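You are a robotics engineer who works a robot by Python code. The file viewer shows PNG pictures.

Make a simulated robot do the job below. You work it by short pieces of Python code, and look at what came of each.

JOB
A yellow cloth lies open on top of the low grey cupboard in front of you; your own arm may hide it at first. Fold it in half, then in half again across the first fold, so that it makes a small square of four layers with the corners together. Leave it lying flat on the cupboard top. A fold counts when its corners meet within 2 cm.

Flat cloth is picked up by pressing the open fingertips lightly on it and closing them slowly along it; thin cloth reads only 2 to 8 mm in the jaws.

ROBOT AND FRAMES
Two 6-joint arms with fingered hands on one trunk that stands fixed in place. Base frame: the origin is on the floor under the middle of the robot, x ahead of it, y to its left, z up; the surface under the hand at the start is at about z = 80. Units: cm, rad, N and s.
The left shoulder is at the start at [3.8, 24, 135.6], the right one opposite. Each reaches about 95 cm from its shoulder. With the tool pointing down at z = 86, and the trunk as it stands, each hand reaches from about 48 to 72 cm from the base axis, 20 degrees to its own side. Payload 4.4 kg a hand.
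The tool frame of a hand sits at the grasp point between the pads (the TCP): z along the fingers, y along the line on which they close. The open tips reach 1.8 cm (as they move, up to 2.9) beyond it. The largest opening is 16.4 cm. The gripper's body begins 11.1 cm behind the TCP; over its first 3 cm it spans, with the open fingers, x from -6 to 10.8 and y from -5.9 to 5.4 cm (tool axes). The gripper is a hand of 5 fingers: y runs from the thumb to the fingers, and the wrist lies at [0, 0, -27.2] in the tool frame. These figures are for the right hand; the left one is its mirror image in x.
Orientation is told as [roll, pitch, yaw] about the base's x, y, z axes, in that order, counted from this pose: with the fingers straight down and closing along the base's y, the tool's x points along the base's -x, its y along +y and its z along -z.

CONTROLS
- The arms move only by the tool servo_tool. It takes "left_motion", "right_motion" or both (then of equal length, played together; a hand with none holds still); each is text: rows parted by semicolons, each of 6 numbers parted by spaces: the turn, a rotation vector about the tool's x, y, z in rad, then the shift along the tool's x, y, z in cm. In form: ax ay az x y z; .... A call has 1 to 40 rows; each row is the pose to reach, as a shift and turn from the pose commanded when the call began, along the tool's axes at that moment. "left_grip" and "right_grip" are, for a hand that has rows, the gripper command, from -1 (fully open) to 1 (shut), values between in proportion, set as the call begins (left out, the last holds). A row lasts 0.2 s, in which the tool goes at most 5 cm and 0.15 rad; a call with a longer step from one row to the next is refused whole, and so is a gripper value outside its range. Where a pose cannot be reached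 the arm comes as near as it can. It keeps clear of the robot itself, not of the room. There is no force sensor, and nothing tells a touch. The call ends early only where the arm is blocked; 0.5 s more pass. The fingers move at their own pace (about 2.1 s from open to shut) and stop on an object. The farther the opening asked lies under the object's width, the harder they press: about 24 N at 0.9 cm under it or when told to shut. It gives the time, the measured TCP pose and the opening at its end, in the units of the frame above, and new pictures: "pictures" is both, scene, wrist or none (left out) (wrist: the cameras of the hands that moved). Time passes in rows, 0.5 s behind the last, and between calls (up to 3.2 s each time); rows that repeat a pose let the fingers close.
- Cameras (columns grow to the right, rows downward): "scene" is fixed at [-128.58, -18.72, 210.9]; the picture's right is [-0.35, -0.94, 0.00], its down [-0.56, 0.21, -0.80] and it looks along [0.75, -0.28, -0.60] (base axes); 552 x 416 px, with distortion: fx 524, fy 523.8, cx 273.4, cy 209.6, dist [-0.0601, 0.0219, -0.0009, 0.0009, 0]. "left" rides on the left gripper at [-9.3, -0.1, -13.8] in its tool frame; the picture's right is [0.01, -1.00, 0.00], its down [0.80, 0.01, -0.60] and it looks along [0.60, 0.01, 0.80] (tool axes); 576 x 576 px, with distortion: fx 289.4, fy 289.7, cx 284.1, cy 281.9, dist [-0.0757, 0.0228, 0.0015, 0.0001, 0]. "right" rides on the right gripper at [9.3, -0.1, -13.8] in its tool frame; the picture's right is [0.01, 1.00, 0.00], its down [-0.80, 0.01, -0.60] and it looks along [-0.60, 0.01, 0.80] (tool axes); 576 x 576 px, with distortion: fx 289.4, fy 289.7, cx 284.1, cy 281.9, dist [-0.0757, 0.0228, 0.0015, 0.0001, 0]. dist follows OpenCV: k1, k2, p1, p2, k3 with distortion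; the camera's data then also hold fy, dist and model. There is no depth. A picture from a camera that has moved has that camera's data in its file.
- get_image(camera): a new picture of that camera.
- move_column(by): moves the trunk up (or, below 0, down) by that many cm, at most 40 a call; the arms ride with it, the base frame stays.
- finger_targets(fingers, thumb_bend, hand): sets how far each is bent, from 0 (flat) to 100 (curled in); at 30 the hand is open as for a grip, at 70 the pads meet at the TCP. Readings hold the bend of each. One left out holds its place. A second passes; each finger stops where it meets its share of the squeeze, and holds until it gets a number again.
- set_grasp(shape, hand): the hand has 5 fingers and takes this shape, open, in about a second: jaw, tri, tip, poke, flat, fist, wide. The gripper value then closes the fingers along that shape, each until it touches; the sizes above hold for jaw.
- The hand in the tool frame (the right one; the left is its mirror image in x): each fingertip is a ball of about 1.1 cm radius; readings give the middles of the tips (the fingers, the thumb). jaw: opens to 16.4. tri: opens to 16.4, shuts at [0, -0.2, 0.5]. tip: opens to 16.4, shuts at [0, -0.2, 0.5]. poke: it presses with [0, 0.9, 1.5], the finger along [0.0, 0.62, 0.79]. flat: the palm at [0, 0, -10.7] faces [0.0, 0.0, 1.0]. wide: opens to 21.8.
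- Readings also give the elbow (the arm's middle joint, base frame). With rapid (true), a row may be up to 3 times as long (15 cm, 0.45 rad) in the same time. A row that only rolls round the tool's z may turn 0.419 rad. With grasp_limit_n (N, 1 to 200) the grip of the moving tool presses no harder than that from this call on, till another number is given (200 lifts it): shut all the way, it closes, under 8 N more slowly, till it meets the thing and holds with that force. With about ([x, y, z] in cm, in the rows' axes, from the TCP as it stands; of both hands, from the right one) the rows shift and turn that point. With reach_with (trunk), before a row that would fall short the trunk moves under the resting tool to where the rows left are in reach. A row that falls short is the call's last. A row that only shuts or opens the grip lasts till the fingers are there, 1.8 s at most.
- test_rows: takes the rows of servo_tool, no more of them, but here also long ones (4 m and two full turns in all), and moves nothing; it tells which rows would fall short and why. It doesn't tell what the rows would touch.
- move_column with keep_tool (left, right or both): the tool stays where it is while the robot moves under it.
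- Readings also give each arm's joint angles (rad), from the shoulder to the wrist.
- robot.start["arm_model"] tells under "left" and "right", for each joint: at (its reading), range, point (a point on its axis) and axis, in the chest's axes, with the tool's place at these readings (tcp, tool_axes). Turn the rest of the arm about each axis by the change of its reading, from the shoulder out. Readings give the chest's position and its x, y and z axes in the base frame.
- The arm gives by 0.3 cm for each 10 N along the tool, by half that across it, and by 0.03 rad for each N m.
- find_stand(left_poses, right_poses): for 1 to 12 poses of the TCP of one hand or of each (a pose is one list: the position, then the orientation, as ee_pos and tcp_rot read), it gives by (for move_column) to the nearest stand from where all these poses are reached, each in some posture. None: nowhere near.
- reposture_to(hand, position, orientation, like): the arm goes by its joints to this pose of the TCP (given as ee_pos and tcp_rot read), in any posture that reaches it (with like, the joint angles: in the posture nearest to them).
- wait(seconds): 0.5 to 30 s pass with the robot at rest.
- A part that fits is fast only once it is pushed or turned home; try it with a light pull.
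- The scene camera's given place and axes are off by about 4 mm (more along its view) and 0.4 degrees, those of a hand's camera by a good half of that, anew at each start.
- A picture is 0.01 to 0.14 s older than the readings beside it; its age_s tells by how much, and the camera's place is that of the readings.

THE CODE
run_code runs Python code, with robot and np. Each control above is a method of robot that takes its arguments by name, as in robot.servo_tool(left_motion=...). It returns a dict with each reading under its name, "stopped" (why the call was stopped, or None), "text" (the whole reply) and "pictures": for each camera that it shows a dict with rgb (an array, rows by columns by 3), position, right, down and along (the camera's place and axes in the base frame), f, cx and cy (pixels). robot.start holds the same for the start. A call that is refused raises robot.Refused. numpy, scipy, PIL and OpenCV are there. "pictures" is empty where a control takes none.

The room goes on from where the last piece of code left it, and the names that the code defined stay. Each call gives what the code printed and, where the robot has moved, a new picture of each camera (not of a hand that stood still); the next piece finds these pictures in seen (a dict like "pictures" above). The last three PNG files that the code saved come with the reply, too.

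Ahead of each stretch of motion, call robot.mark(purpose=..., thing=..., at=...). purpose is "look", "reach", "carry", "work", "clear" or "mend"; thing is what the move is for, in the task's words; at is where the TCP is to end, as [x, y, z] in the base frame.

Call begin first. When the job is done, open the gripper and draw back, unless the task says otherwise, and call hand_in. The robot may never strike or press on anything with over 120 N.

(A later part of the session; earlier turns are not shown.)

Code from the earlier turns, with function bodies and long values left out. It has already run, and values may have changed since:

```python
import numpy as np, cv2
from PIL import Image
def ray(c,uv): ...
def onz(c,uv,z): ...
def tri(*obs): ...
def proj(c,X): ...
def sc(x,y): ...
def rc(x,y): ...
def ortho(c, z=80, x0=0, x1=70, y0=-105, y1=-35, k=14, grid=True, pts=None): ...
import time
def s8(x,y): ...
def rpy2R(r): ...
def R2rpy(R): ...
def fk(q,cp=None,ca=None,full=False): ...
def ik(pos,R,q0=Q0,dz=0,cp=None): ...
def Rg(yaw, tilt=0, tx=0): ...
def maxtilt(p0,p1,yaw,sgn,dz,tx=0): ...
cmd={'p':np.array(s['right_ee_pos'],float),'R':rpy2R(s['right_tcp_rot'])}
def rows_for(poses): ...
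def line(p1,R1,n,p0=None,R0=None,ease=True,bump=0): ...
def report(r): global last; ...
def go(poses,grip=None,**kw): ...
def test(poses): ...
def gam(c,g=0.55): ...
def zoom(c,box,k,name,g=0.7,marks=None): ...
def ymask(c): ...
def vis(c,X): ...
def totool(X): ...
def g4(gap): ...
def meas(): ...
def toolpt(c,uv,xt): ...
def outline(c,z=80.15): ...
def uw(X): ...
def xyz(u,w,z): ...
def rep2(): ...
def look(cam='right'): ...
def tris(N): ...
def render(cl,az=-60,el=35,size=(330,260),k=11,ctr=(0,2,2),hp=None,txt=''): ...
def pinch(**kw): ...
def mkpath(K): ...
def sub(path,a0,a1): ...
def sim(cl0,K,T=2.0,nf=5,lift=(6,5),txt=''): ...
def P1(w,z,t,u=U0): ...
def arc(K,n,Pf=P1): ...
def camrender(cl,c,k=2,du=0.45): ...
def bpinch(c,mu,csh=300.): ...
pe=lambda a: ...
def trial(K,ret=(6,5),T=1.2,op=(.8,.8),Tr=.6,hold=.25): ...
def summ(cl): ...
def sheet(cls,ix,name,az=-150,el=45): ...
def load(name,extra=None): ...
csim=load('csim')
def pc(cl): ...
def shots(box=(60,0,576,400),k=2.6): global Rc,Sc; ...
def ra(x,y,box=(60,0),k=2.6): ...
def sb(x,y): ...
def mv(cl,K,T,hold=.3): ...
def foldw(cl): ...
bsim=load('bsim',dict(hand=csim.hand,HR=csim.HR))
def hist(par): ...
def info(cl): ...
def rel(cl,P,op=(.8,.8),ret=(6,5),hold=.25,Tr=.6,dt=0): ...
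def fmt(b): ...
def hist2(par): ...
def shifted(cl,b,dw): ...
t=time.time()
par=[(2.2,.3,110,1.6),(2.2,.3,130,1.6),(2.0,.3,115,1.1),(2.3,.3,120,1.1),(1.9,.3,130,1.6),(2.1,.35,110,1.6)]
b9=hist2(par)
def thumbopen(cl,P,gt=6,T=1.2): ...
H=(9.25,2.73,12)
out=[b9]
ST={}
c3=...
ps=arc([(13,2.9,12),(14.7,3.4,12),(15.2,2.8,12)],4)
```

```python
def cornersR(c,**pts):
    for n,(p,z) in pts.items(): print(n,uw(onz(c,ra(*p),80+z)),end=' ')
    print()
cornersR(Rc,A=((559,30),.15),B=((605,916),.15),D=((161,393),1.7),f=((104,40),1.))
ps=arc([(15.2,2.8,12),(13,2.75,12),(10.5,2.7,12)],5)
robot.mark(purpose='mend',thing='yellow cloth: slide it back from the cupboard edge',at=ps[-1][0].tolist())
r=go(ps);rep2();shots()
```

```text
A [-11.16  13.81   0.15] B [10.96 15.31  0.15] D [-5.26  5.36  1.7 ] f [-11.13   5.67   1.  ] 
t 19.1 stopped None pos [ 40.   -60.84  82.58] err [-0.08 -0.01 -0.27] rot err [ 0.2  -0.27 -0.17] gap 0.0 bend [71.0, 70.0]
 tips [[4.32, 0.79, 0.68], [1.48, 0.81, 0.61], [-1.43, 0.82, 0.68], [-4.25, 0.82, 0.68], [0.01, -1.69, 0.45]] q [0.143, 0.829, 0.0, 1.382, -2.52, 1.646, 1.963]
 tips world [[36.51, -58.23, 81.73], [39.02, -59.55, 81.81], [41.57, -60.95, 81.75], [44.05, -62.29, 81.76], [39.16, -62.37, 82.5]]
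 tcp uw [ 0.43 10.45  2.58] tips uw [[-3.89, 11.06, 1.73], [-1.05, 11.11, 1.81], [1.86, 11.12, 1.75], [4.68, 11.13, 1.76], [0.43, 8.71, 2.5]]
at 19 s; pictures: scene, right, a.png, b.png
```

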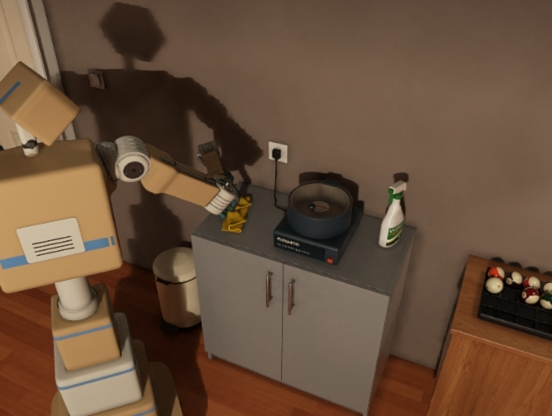

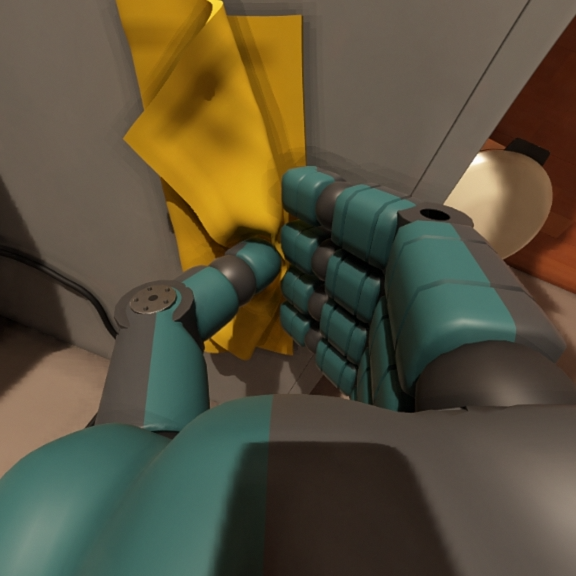

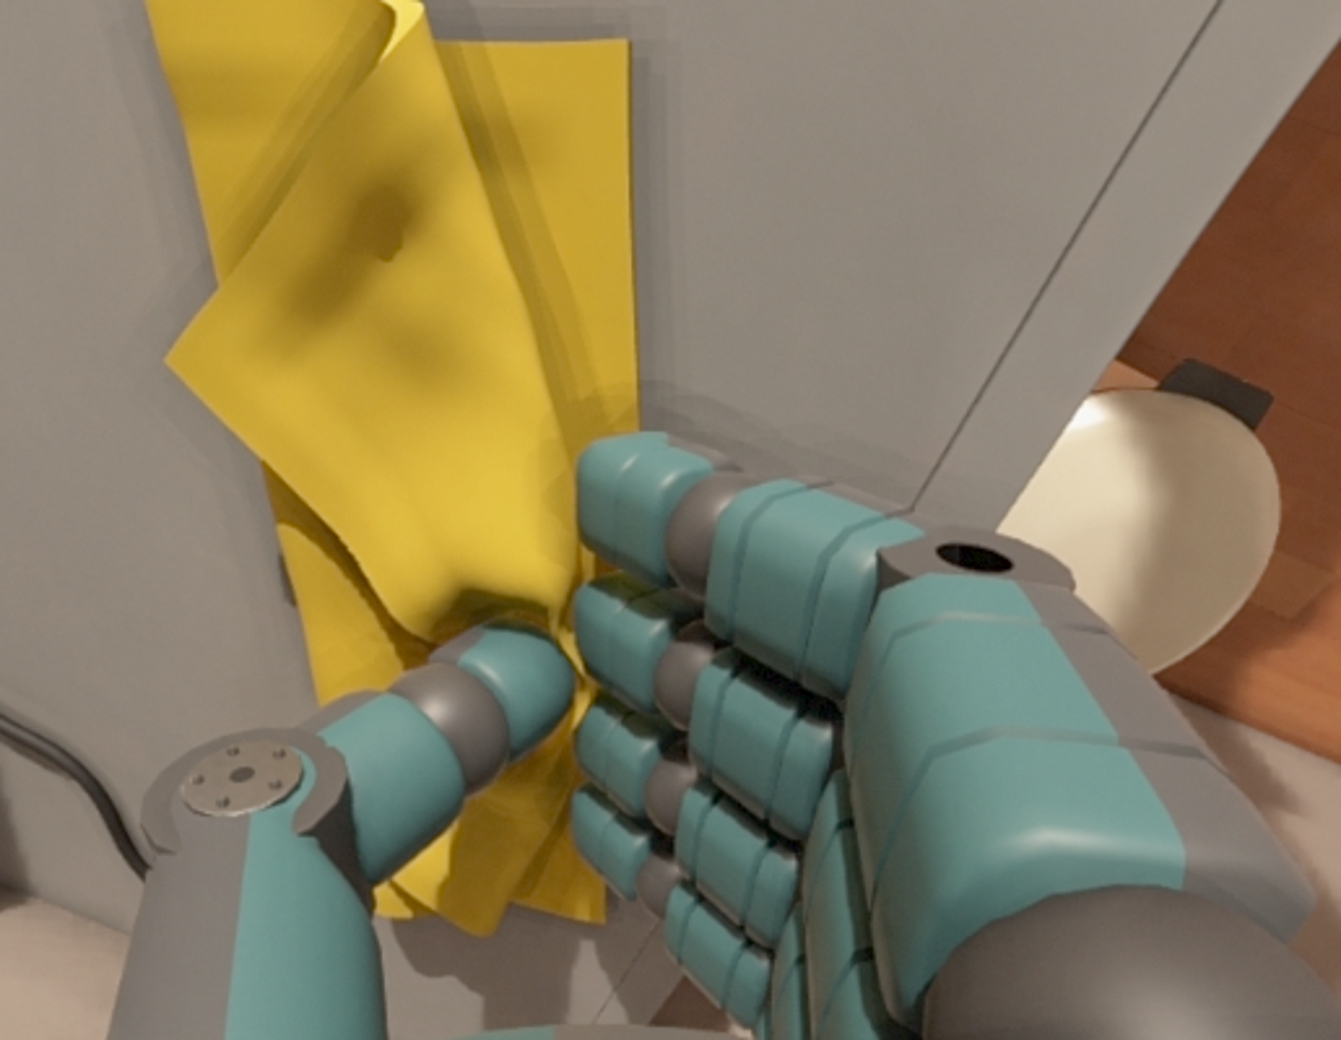

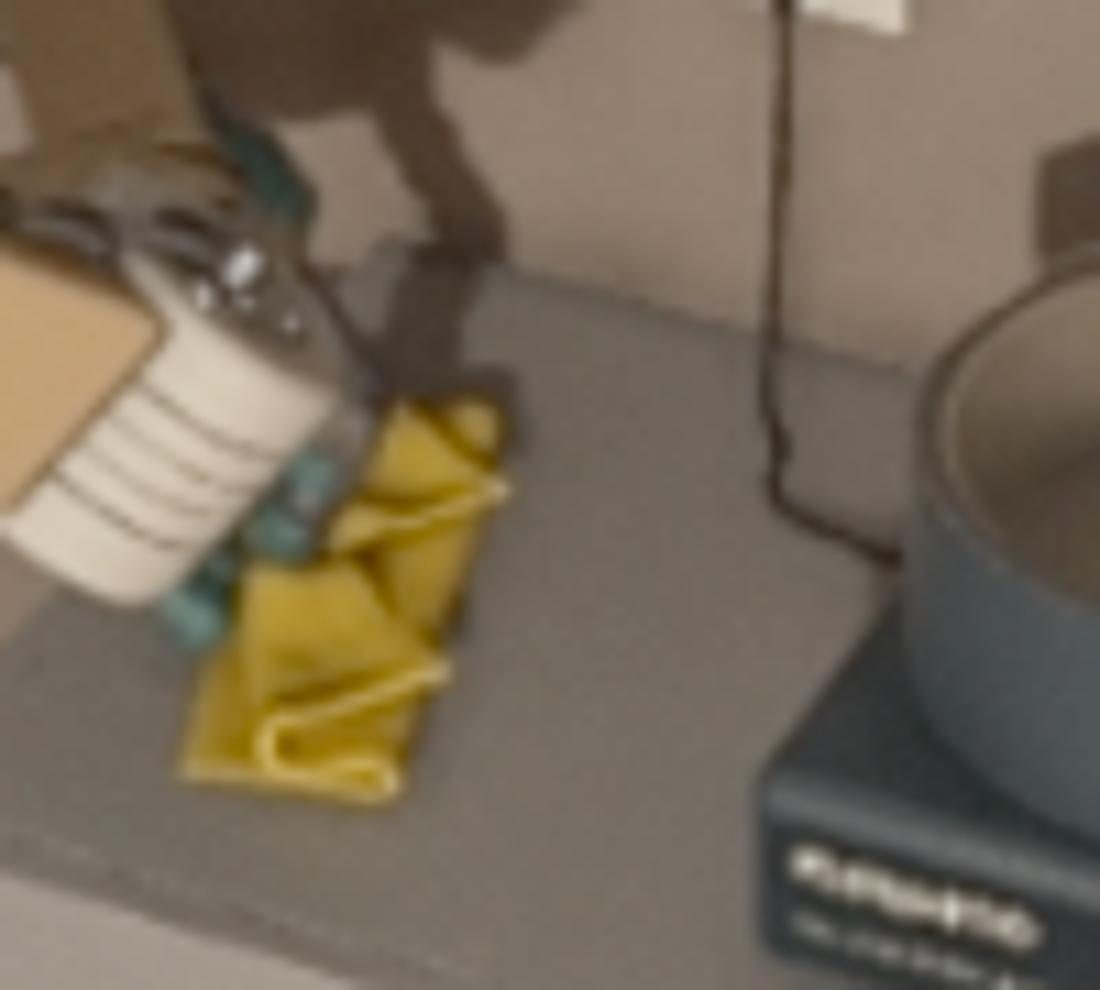

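```python
cornersR(Rc,A=((628,39),.15),B=((605,923),.15),D=((163,359),1.7))
ps=arc([(10.5,2.7,12),(11,5.3,12),(14.6,5.0,12)],6)
robot.mark(purpose='work',thing='yellow cloth: first fold, draw the corners out',at=ps[-1][0].tolist())
r=go(ps);rep2();shots()
```

```text
A [-11.05  10.5    0.15] B [11.03 10.81  0.15] D [-6.05  1.3   1.7 ] 
t 20.8 stopped None pos [ 41.94 -57.38  84.91] err [-0.11 -0.15 -0.24] rot err [ 0.15 -0.37 -0.09] gap 0.0 bend [71.0, 70.0]
 tips [[4.32, 0.79, 0.68], [1.48, 0.81, 0.61], [-1.43, 0.82, 0.68], [-4.25, 0.82, 0.68], [0.01, -1.69, 0.45]] q [0.187, 0.791, 0.0, 1.461, -2.553, 1.749, 2.019]
 tips world [[38.45, -54.77, 84.05], [40.96, -56.09, 84.13], [43.52, -57.49, 84.08], [45.99, -58.83, 84.1], [41.1, -58.91, 84.83]]
 tcp uw [ 0.47 14.42  4.91] tips uw [[-3.84, 15.04, 4.05], [-1.0, 15.08, 4.13], [1.91, 15.08, 4.08], [4.73, 15.09, 4.1], [0.47, 12.67, 4.83]]
at 21 s; pictures: scene, right, a.png, b.png
```

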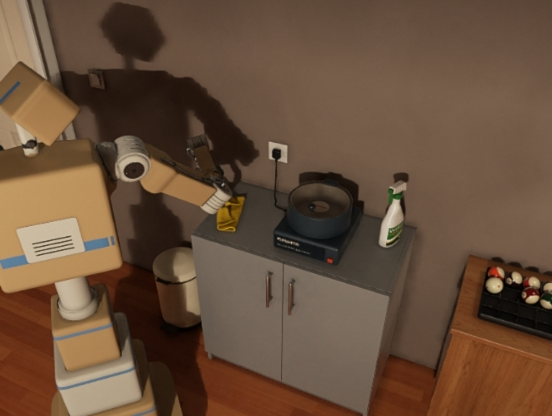

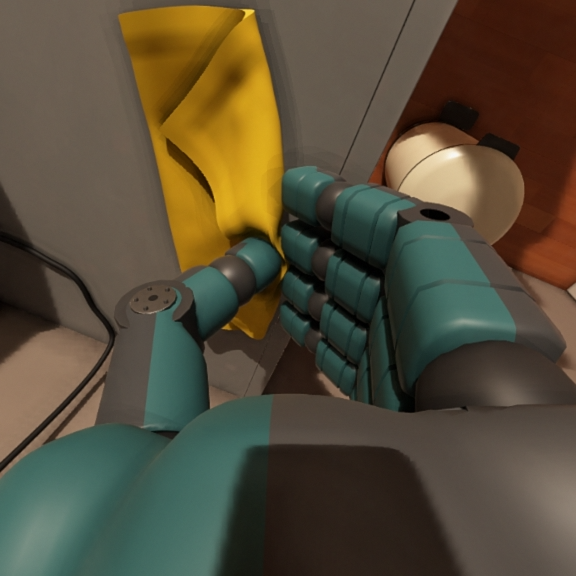

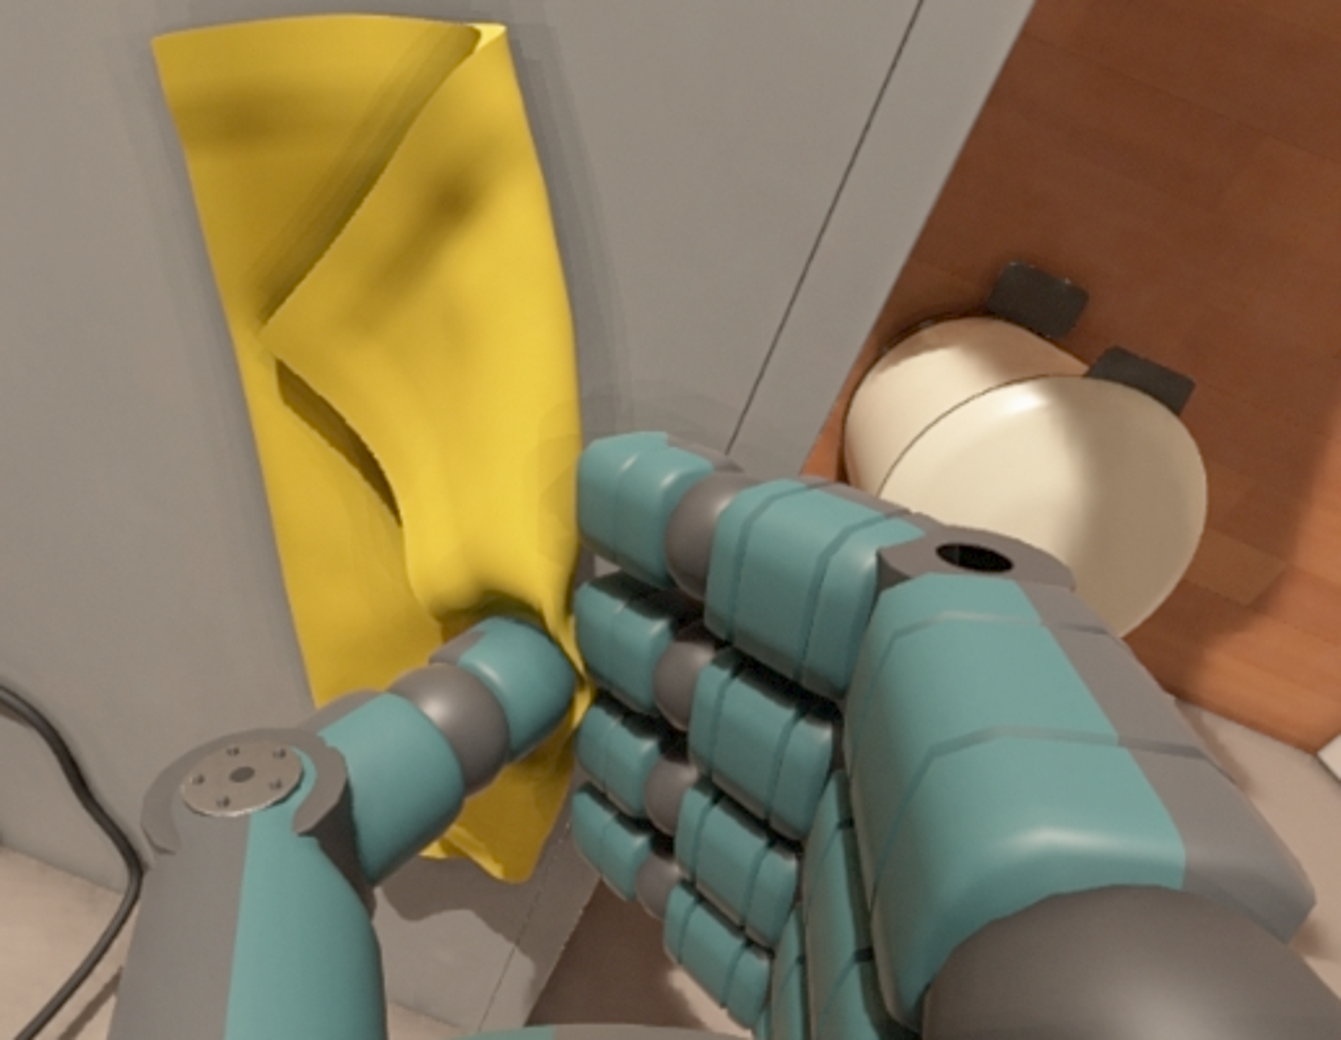

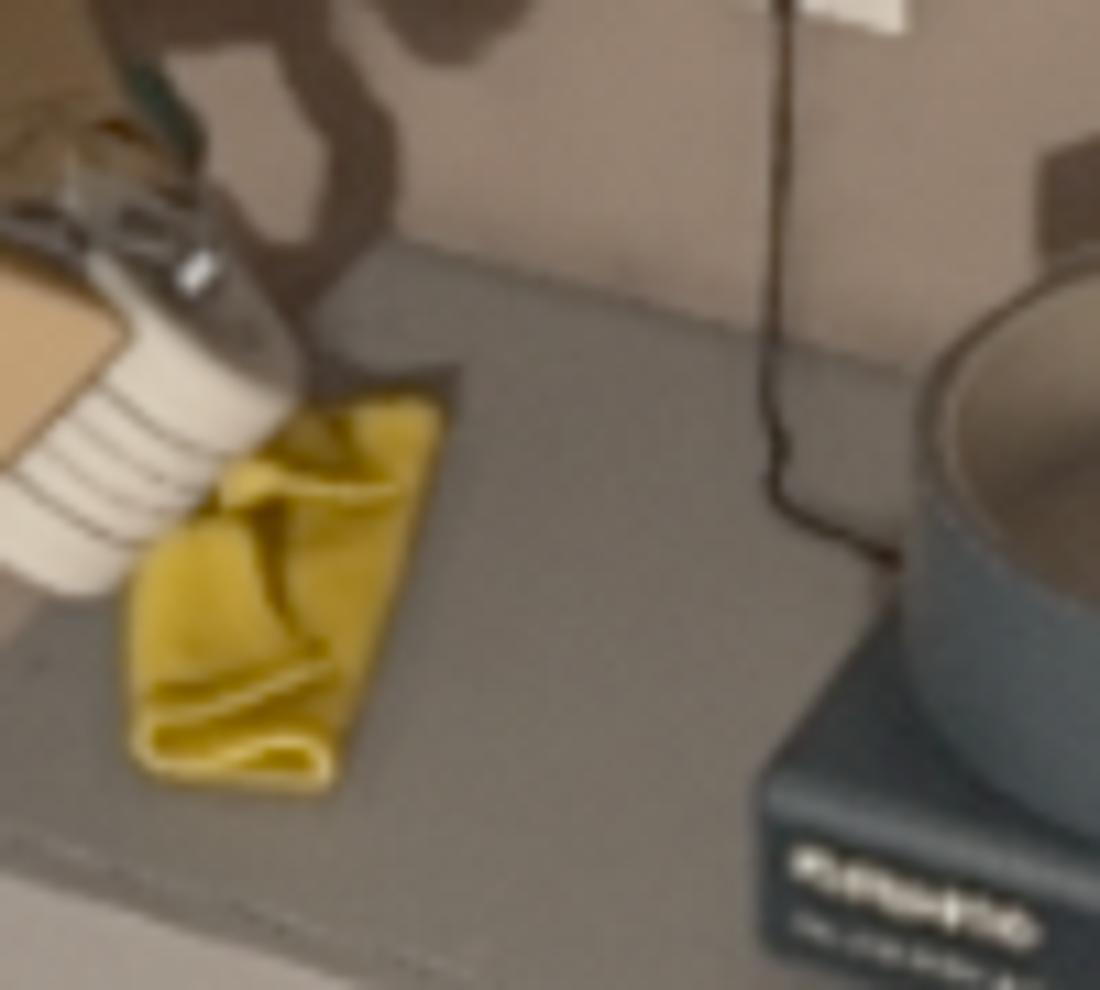

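```python
R11,S11=Rc,Sc
x,e=tri((Rc,ra(260,335)),(Sc,sb(335,662)));print('D',uw(x),e)
x,e=tri((Rc,ra(152,40)),(Sc,sb(333,765)));print('fold',uw(x),e)
x,e=tri((Rc,ra(505,28)),(Sc,sb(140,740)));print('loop2',uw(x),e)
t=time.time()
b11=mv(b9,[(9.25,2.73,12),(9.4,5.1,12),(12.6,4.76,12)],1.2);print(fmt(b11),info(b11))
H=(12.6,4.76,12);out=[b11];ST={}
c3=thumbopen(b11,H);print('open high',info(c3));out.append(c3);ST['high']=c3
K=[H,(13.3,3.5,12),(13.5,2.5,12)];c2=mv(b11,K,.7);print('down',fmt(c2));out.append(c2)
c3=thumbopen(c2,K[-1]);print(' open',info(c3));out.append(c3);ST['low']=c3
K=[H,(12.3,3.5,12),(12,2.5,12)];c2=mv(b11,K,.7);print('down2',fmt(c2));out.append(c2)
c3=thumbopen(c2,K[-1]);print(' open',info(c3));out.append(c3);ST['low2']=c3
sheet(out,range(6),'a.png');print(time.time()-t)
```

```text
D [-5.85  5.73  1.46] [0.35, 0.35]
fold [-11.23   4.63   1.21] [0.21, 0.21]
loop2 [-11.15  11.85   1.48] [0.32, 0.32]
[A9.5 D(-6.7,3.9,1.8) C(7.0,4.1)] [A9.5 D(-7.8,5.0,2.0) C(10.1,9.2)] [A9.1 D(-5.4,3.4,1.7) C(6.6,4.1)] [A9.0 D(-9.7,8.2,0.9) C(10.9,11.7)] [A9.4 D(-4.7,3.2,1.3) C(6.4,4.1)] [A9.1 D(-5.7,3.4,1.7) C(6.1,3.6)] [A9.5 f-5.5 D(-7,-5.6) C(7,-5.4)] [A9.5 f-5.8 D(-8,-4.5) C(10,-0.3)] [A9.1 f-5.1 D(-5,-5.6) C(7,-4.9)] [A9.0 f-5.5 D(-10,-0.9) C(11,2.6)] [A9.4 f-5.5 D(-5,-6.2) C(6,-5.3)] [A9.1 f-5.2 D(-6,-5.7) C(6,-5.6)]
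open high [A9.5 f-6.2 D(-10,5.5) C(10,6.5)] [A9.3 f-5.9 D(-12,8.7) C(10,9.5)] [A9.1 f-5.6 D(-11,9.7) C(11,9.1)] [A9.0 f-5.4 D(-11,9.6) C(11,9.4)] [A9.4 f-5.9 D(-11,9.4) C(11,9.0)] [A9.2 f-5.8 D(-11,8.6) C(11,8.6)]
down [A9.5 D(-10.3,9.7,2.7) C(10.5,9.6)] [A9.4 D(-10.1,9.1,0.6) C(10.8,10.4)] [A9.1 D(-10.5,10.3,0.3) C(10.4,9.7)] [A9.0 D(-9.7,8.4,0.7) C(10.5,13.5)] [A9.4 D(-5.6,4.2,1.8) C(9.0,7.1)] [A9.2 D(-8.1,5.5,1.9) C(9.1,6.7)]
 open [A9.5 f-5.6 D(-11,0.9) C(11,1.1)] [A9.4 f-5.7 D(-11,0.8) C(11,0.8)] [A9.1 f-5.2 D(-11,0.5) C(11,0.6)] [A9.1 f-6.0 D(-10,8.8) C(9,7.8)] [A9.4 f-5.6 D(-10,-1.6) C(12,2.0)] [A9.2 f-5.3 D(-11,1.7) C(10,-0.1)]
down2 [A9.5 D(-10.4,8.1,0.8) C(10.4,8.1)] [A9.4 D(-10.5,8.5,0.7) C(10.6,9.2)] [A9.1 D(-9.6,6.3,1.4) C(10.0,7.3)] [A9.0 D(-10.2,8.3,0.7) C(10.7,10.8)] [A9.4 D(-5.7,2.8,1.5) C(7.8,4.4)] [A9.1 D(-7.3,3.5,1.8) C(8.1,4.2)]
 open [A9.5 f-6.0 D(-11,-1.3) C(11,-1.2)] [A9.3 f-6.2 D(-11,-1.0) C(11,-0.2)] [A9.1 f-5.7 D(-11,-1.4) C(11,-1.1)] [A9.0 f-5.8 D(-11,0.0) C(10,-0.1)] [A9.3 f-6.0 D(-8,-6.0) C(11,-1.7)] [A9.1 f-5.8 D(-11,-1.2) C(11,-0.7)]
54.70989775657654
at 21 s; pictures: a.png
```

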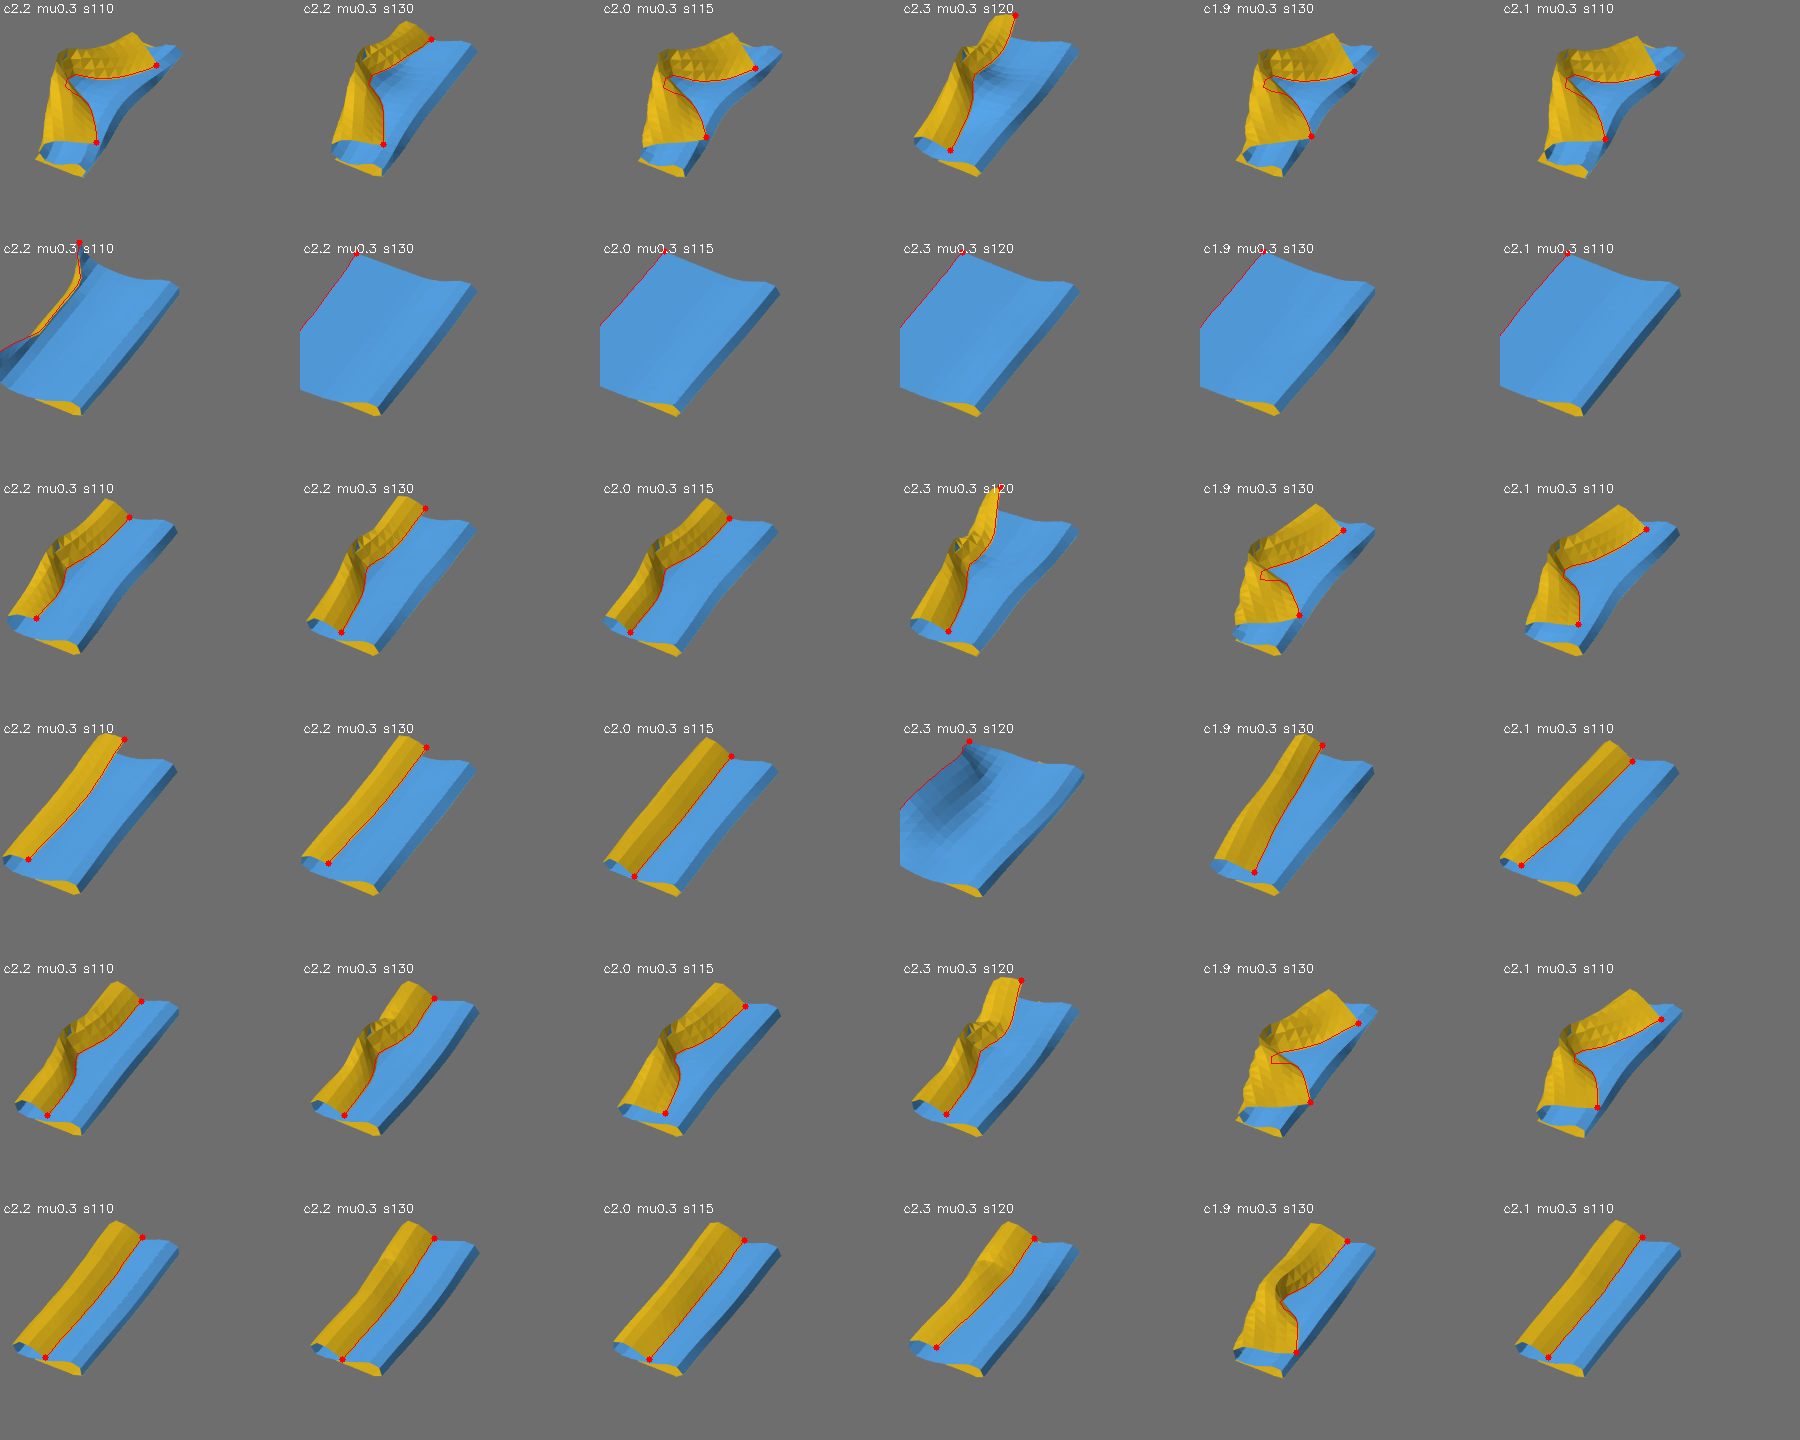

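```python
def prof(cl,b,P=None,g=(0,0),k=16,size=(300,150),x0=None,txt=''):
    N=cl.N;X=cl.x[:,:,b].reshape(N,N,3);im=np.full((size[1],size[0],3),255,np.uint8);x0=X[N//2,:,1].min()-1 if x0 is None else x0
    f=lambda q:np.c_[(q[:,1]-x0)*k,size[1]-10-q[:,2]*k].astype(np.int32)
    if P is not None:
        C,r=csim.hand(*g);C=np.array([0,P[0],P[1]])+C@csim.HR(P[2]).T
        for c_,r_ in zip(f(C),r): cv2.circle(im,tuple(c_.tolist()),int(r_*k),(190,220,220),1)
    for i,col in ((0,(255,0,0)),(N-1,(0,160,0)),(N//2,(0,0,0))): cv2.polylines(im,[f(X[i])],False,col,1,cv2.LINE_AA)
    cv2.putText(im,txt,(2,12),0,.4,(0,0,200),1);return im
def mvo(cl,K,T,g,hold=.4):
    cl=cl.take(range(cl.B));path=mkpath(K);f=lambda a:(*path(a)[:2],*g);bsim.run(cl,[f]*cl.B,T);bsim.run(cl,[lambda a:f(1)]*cl.B,hold);return cl
t=time.time();rows=[]
def addrow(cl,P,g,txt): rows.append(np.hstack([prof(cl,b,P,g,x0=2,txt=txt) for b in range(cl.B)]))
H=(12.6,4.76,12)
c3=mvo(ST['low'],[(13.5,2.5,12),(15.5,2.3,12)],.6,(0,6));addrow(c3,(15.5,2.3,12),(0,6),'low, fwd2')
for P in ((13.3,3.5,12),(13.6,3.4,25),(13.8,2.8,25)):
    c2=mv(b11,[H,P],.6);addrow(c2,P,(0,0),str(P));c3=thumbopen(c2,P,T=.8);addrow(c3,P,(0,6),'open');ST[P]=c3
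Image.fromarray(np.vstack(rows)).save('a.png');print(time.time()-t)
```

```text
44.510003328323364
at 21 s; pictures: a.png
```

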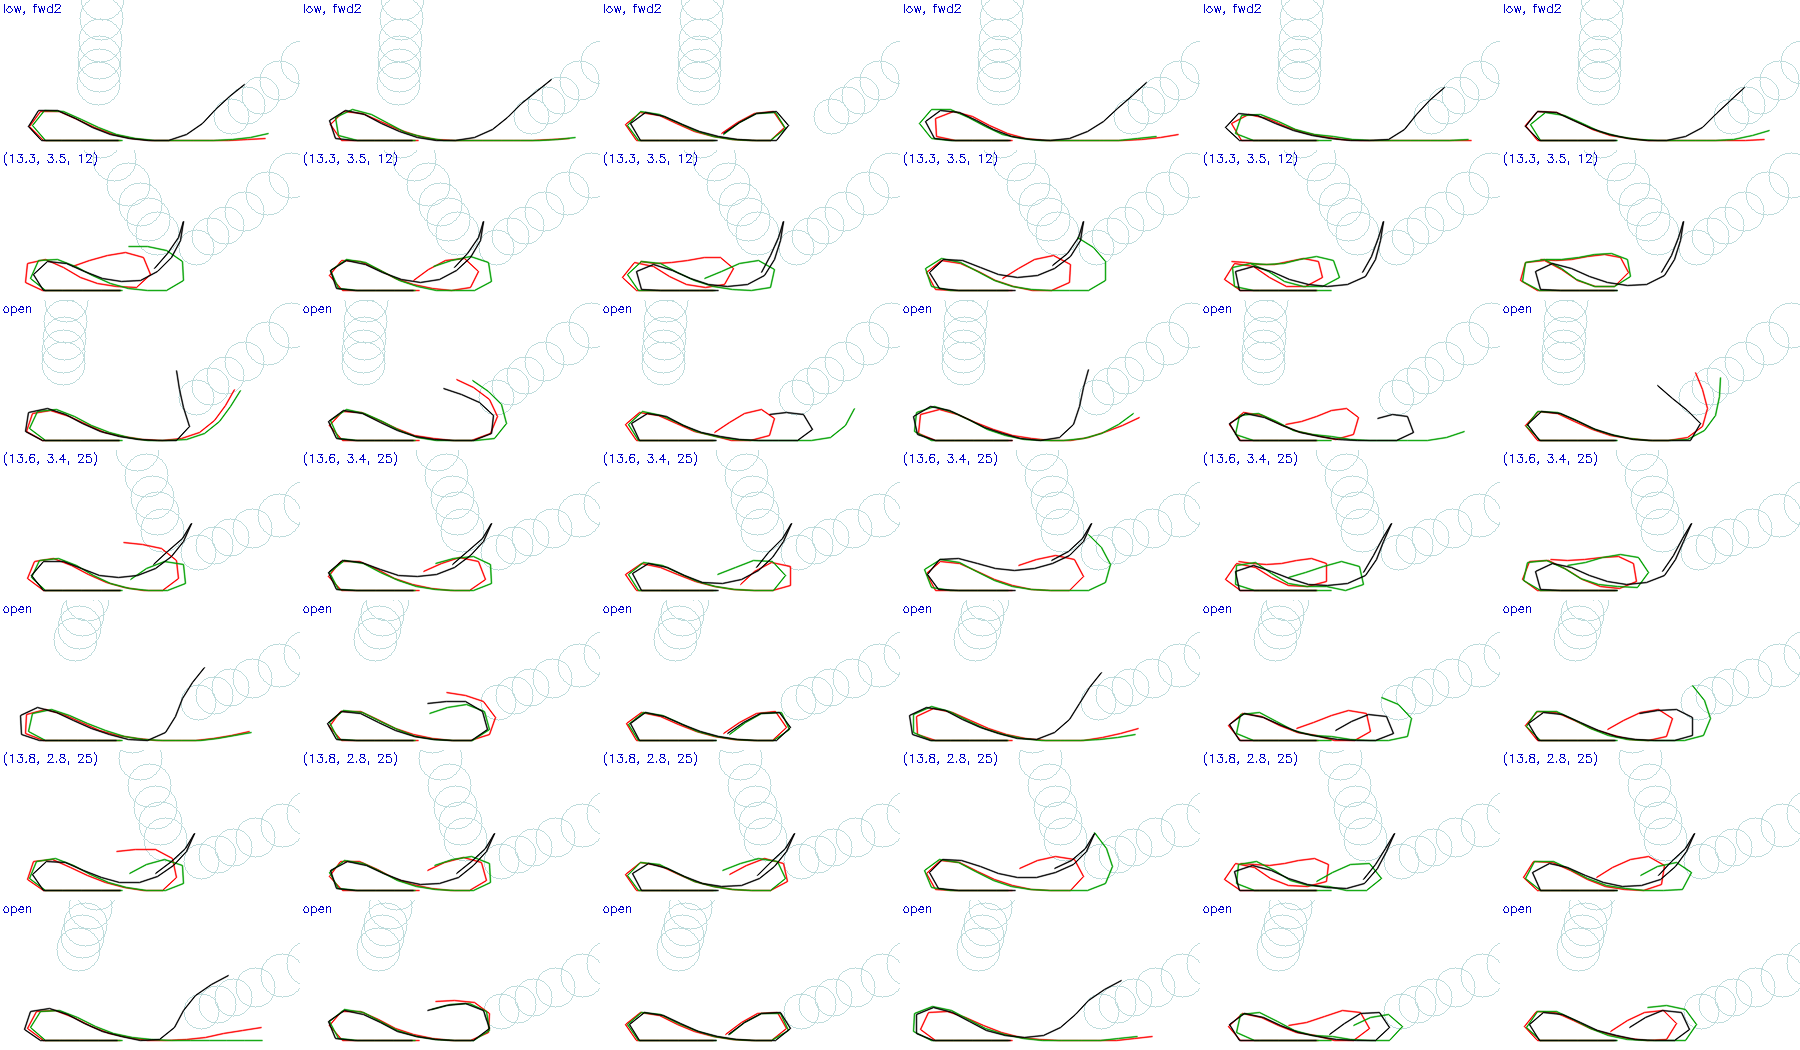

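```python
ps=arc([(14.6,5.0,12),(15.3,3.7,12),(15.2,2.75,12),(13.5,2.68,12),(11.2,2.68,12)],8)
robot.mark(purpose='work',thing='yellow cloth: first fold, lay the strip down',at=ps[-1][0].tolist())
r=go(ps);rep2();shots()
```

```text
t 22.8 stopped None pos [ 40.43 -60.31  82.52] err [ 0.01 -0.09 -0.31] rot err [ 0.03 -0.33 -0.16] gap 0.0 bend [71.0, 70.0]
 tips [[4.32, 0.79, 0.68], [1.48, 0.81, 0.61], [-1.43, 0.82, 0.68], [-4.25, 0.82, 0.68], [0.01, -1.69, 0.45]] q [0.15, 0.817, 0.0, 1.382, -2.531, 1.653, 1.967]
 tips world [[36.94, -57.7, 81.67], [39.45, -59.02, 81.75], [42.01, -60.41, 81.69], [44.48, -61.76, 81.71], [39.59, -61.84, 82.43]]
 tcp uw [ 0.56 11.12  2.52] tips uw [[-3.76, 11.74, 1.67], [-0.92, 11.78, 1.75], [1.99, 11.79, 1.69], [4.81, 11.8, 1.71], [0.55, 9.38, 2.43]]
at 23 s; pictures: scene, right, a.png, b.png
```

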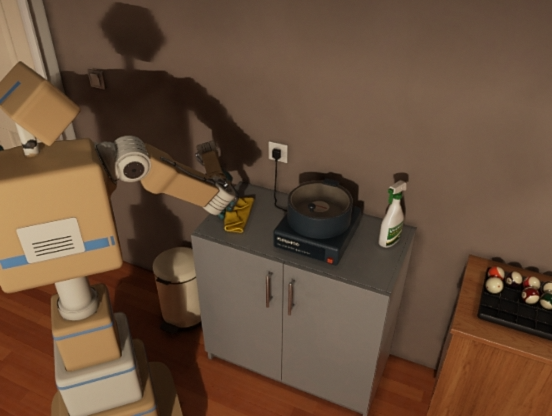

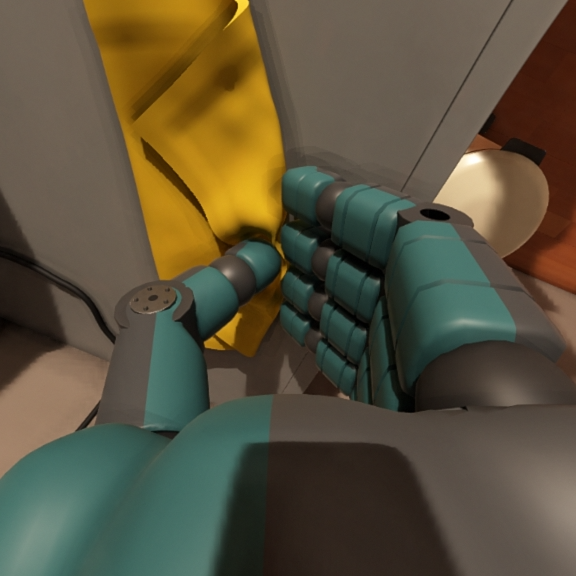

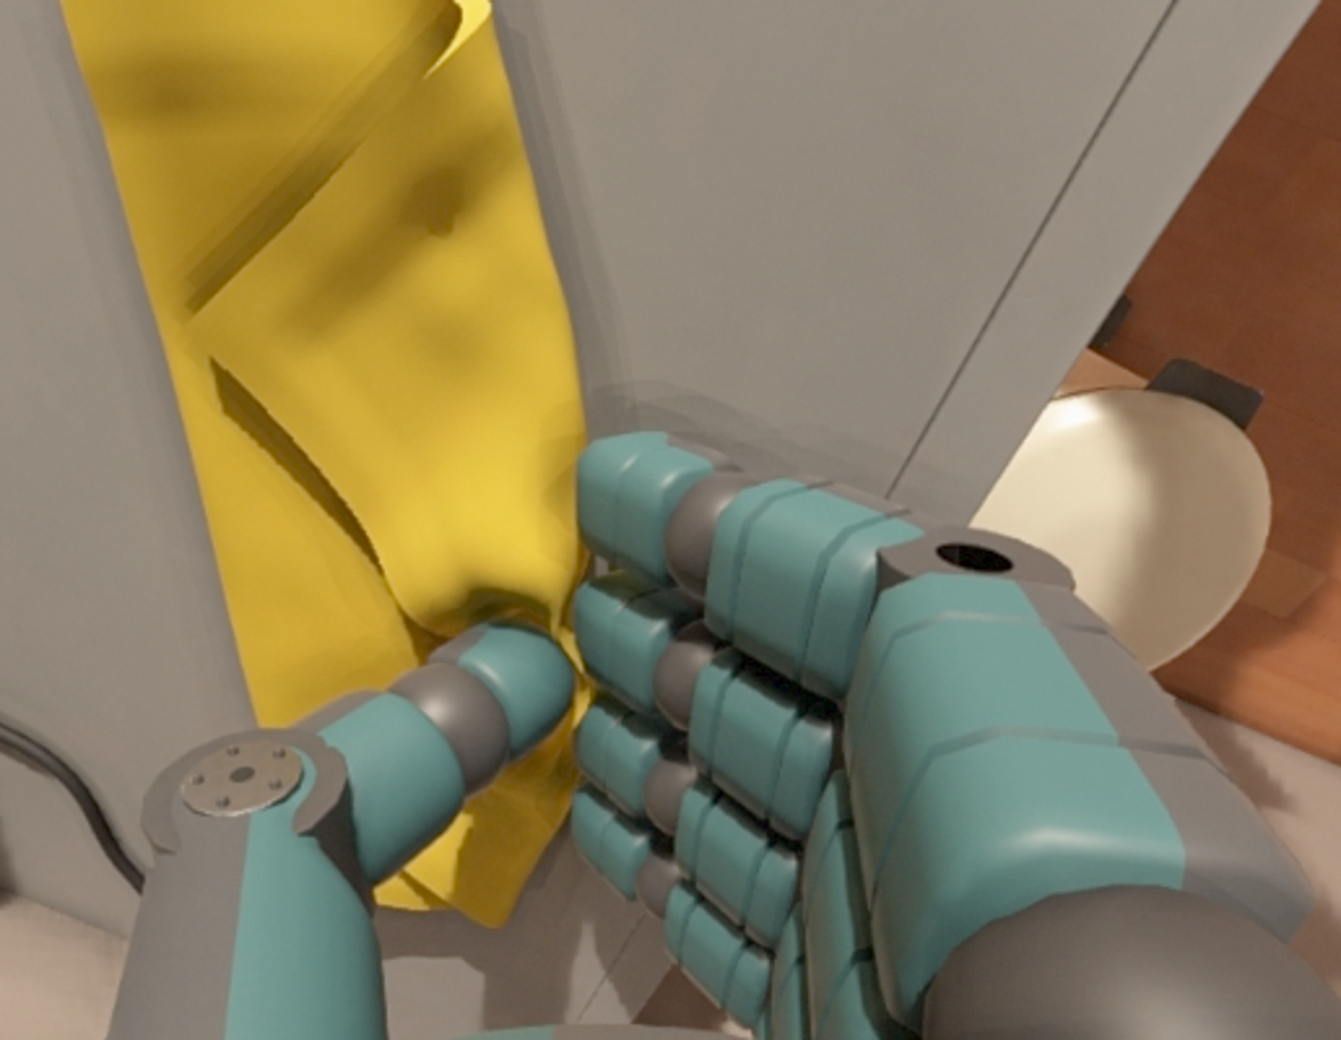

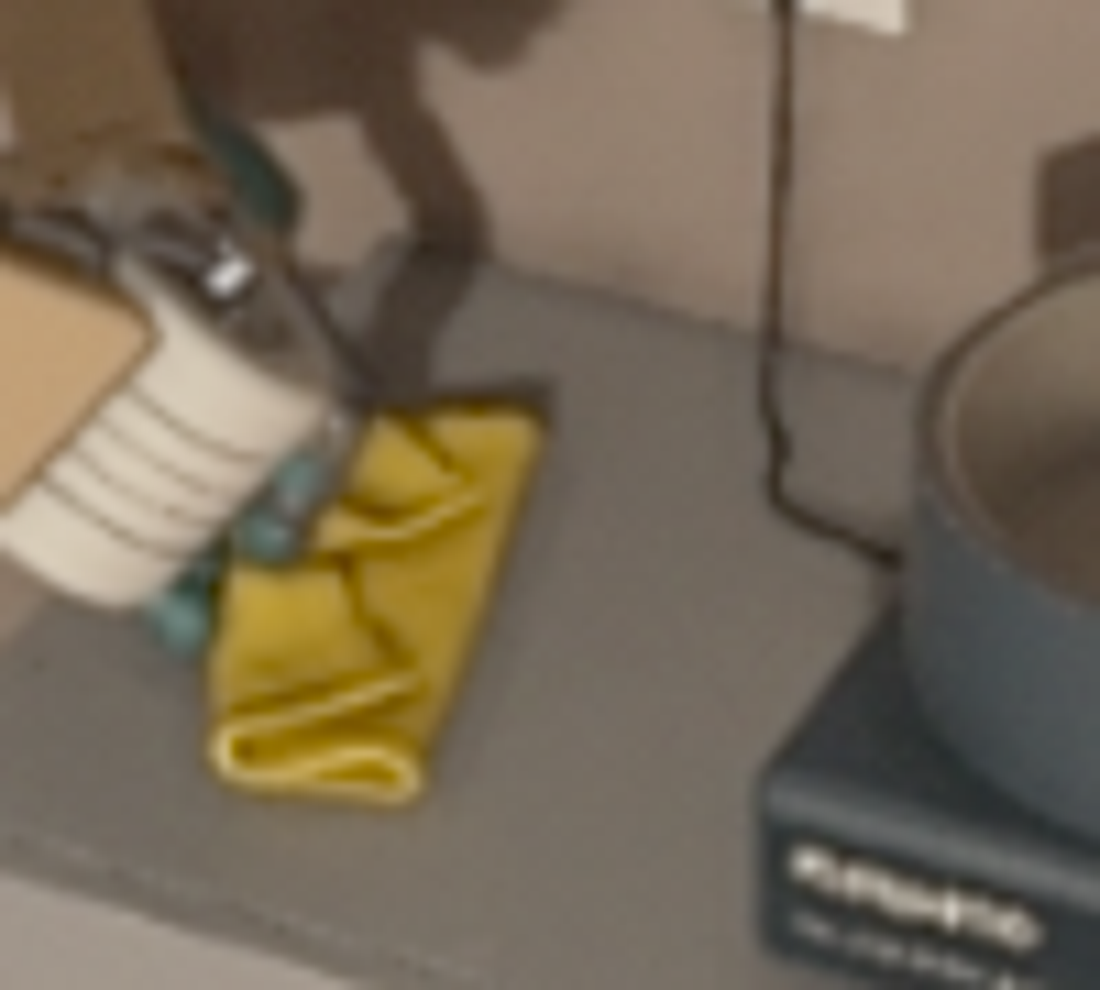

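```python
robot.mark(purpose='work',thing='yellow cloth: let the turned-back strip flip onto the fingers',at=cmd['p'].tolist())
r=robot.finger_targets(thumb_bend=40,hand='right');report(r);rep2();shots()
```

```text
t 24.1 stopped None pos [ 40.48 -60.27  82.54] err [ 0.06 -0.05 -0.29] rot err [ 0.26 -0.38 -0.15] gap 4.44 bend [72.0, 64.0]
 tips [[4.25, 0.47, 0.5], [1.38, 0.51, 0.49], [-1.34, 0.52, 0.48], [-4.26, 0.51, 0.48], [0.01, -3.61, 0.85]] q [0.15, 0.815, 0.0, 1.384, -2.532, 1.653, 1.969]
 tips world [[36.92, -57.93, 81.93], [39.46, -59.27, 81.94], [41.85, -60.55, 81.97], [44.42, -61.95, 81.99], [38.7, -63.52, 82.48]]
 tcp uw [ 0.58 11.18  2.54] tips uw [[-3.67, 11.52, 1.93], [-0.8, 11.57, 1.94], [1.92, 11.59, 1.97], [4.84, 11.6, 1.99], [0.59, 7.47, 2.48]]
at 25 s; pictures: scene, right, a.png, b.png
```

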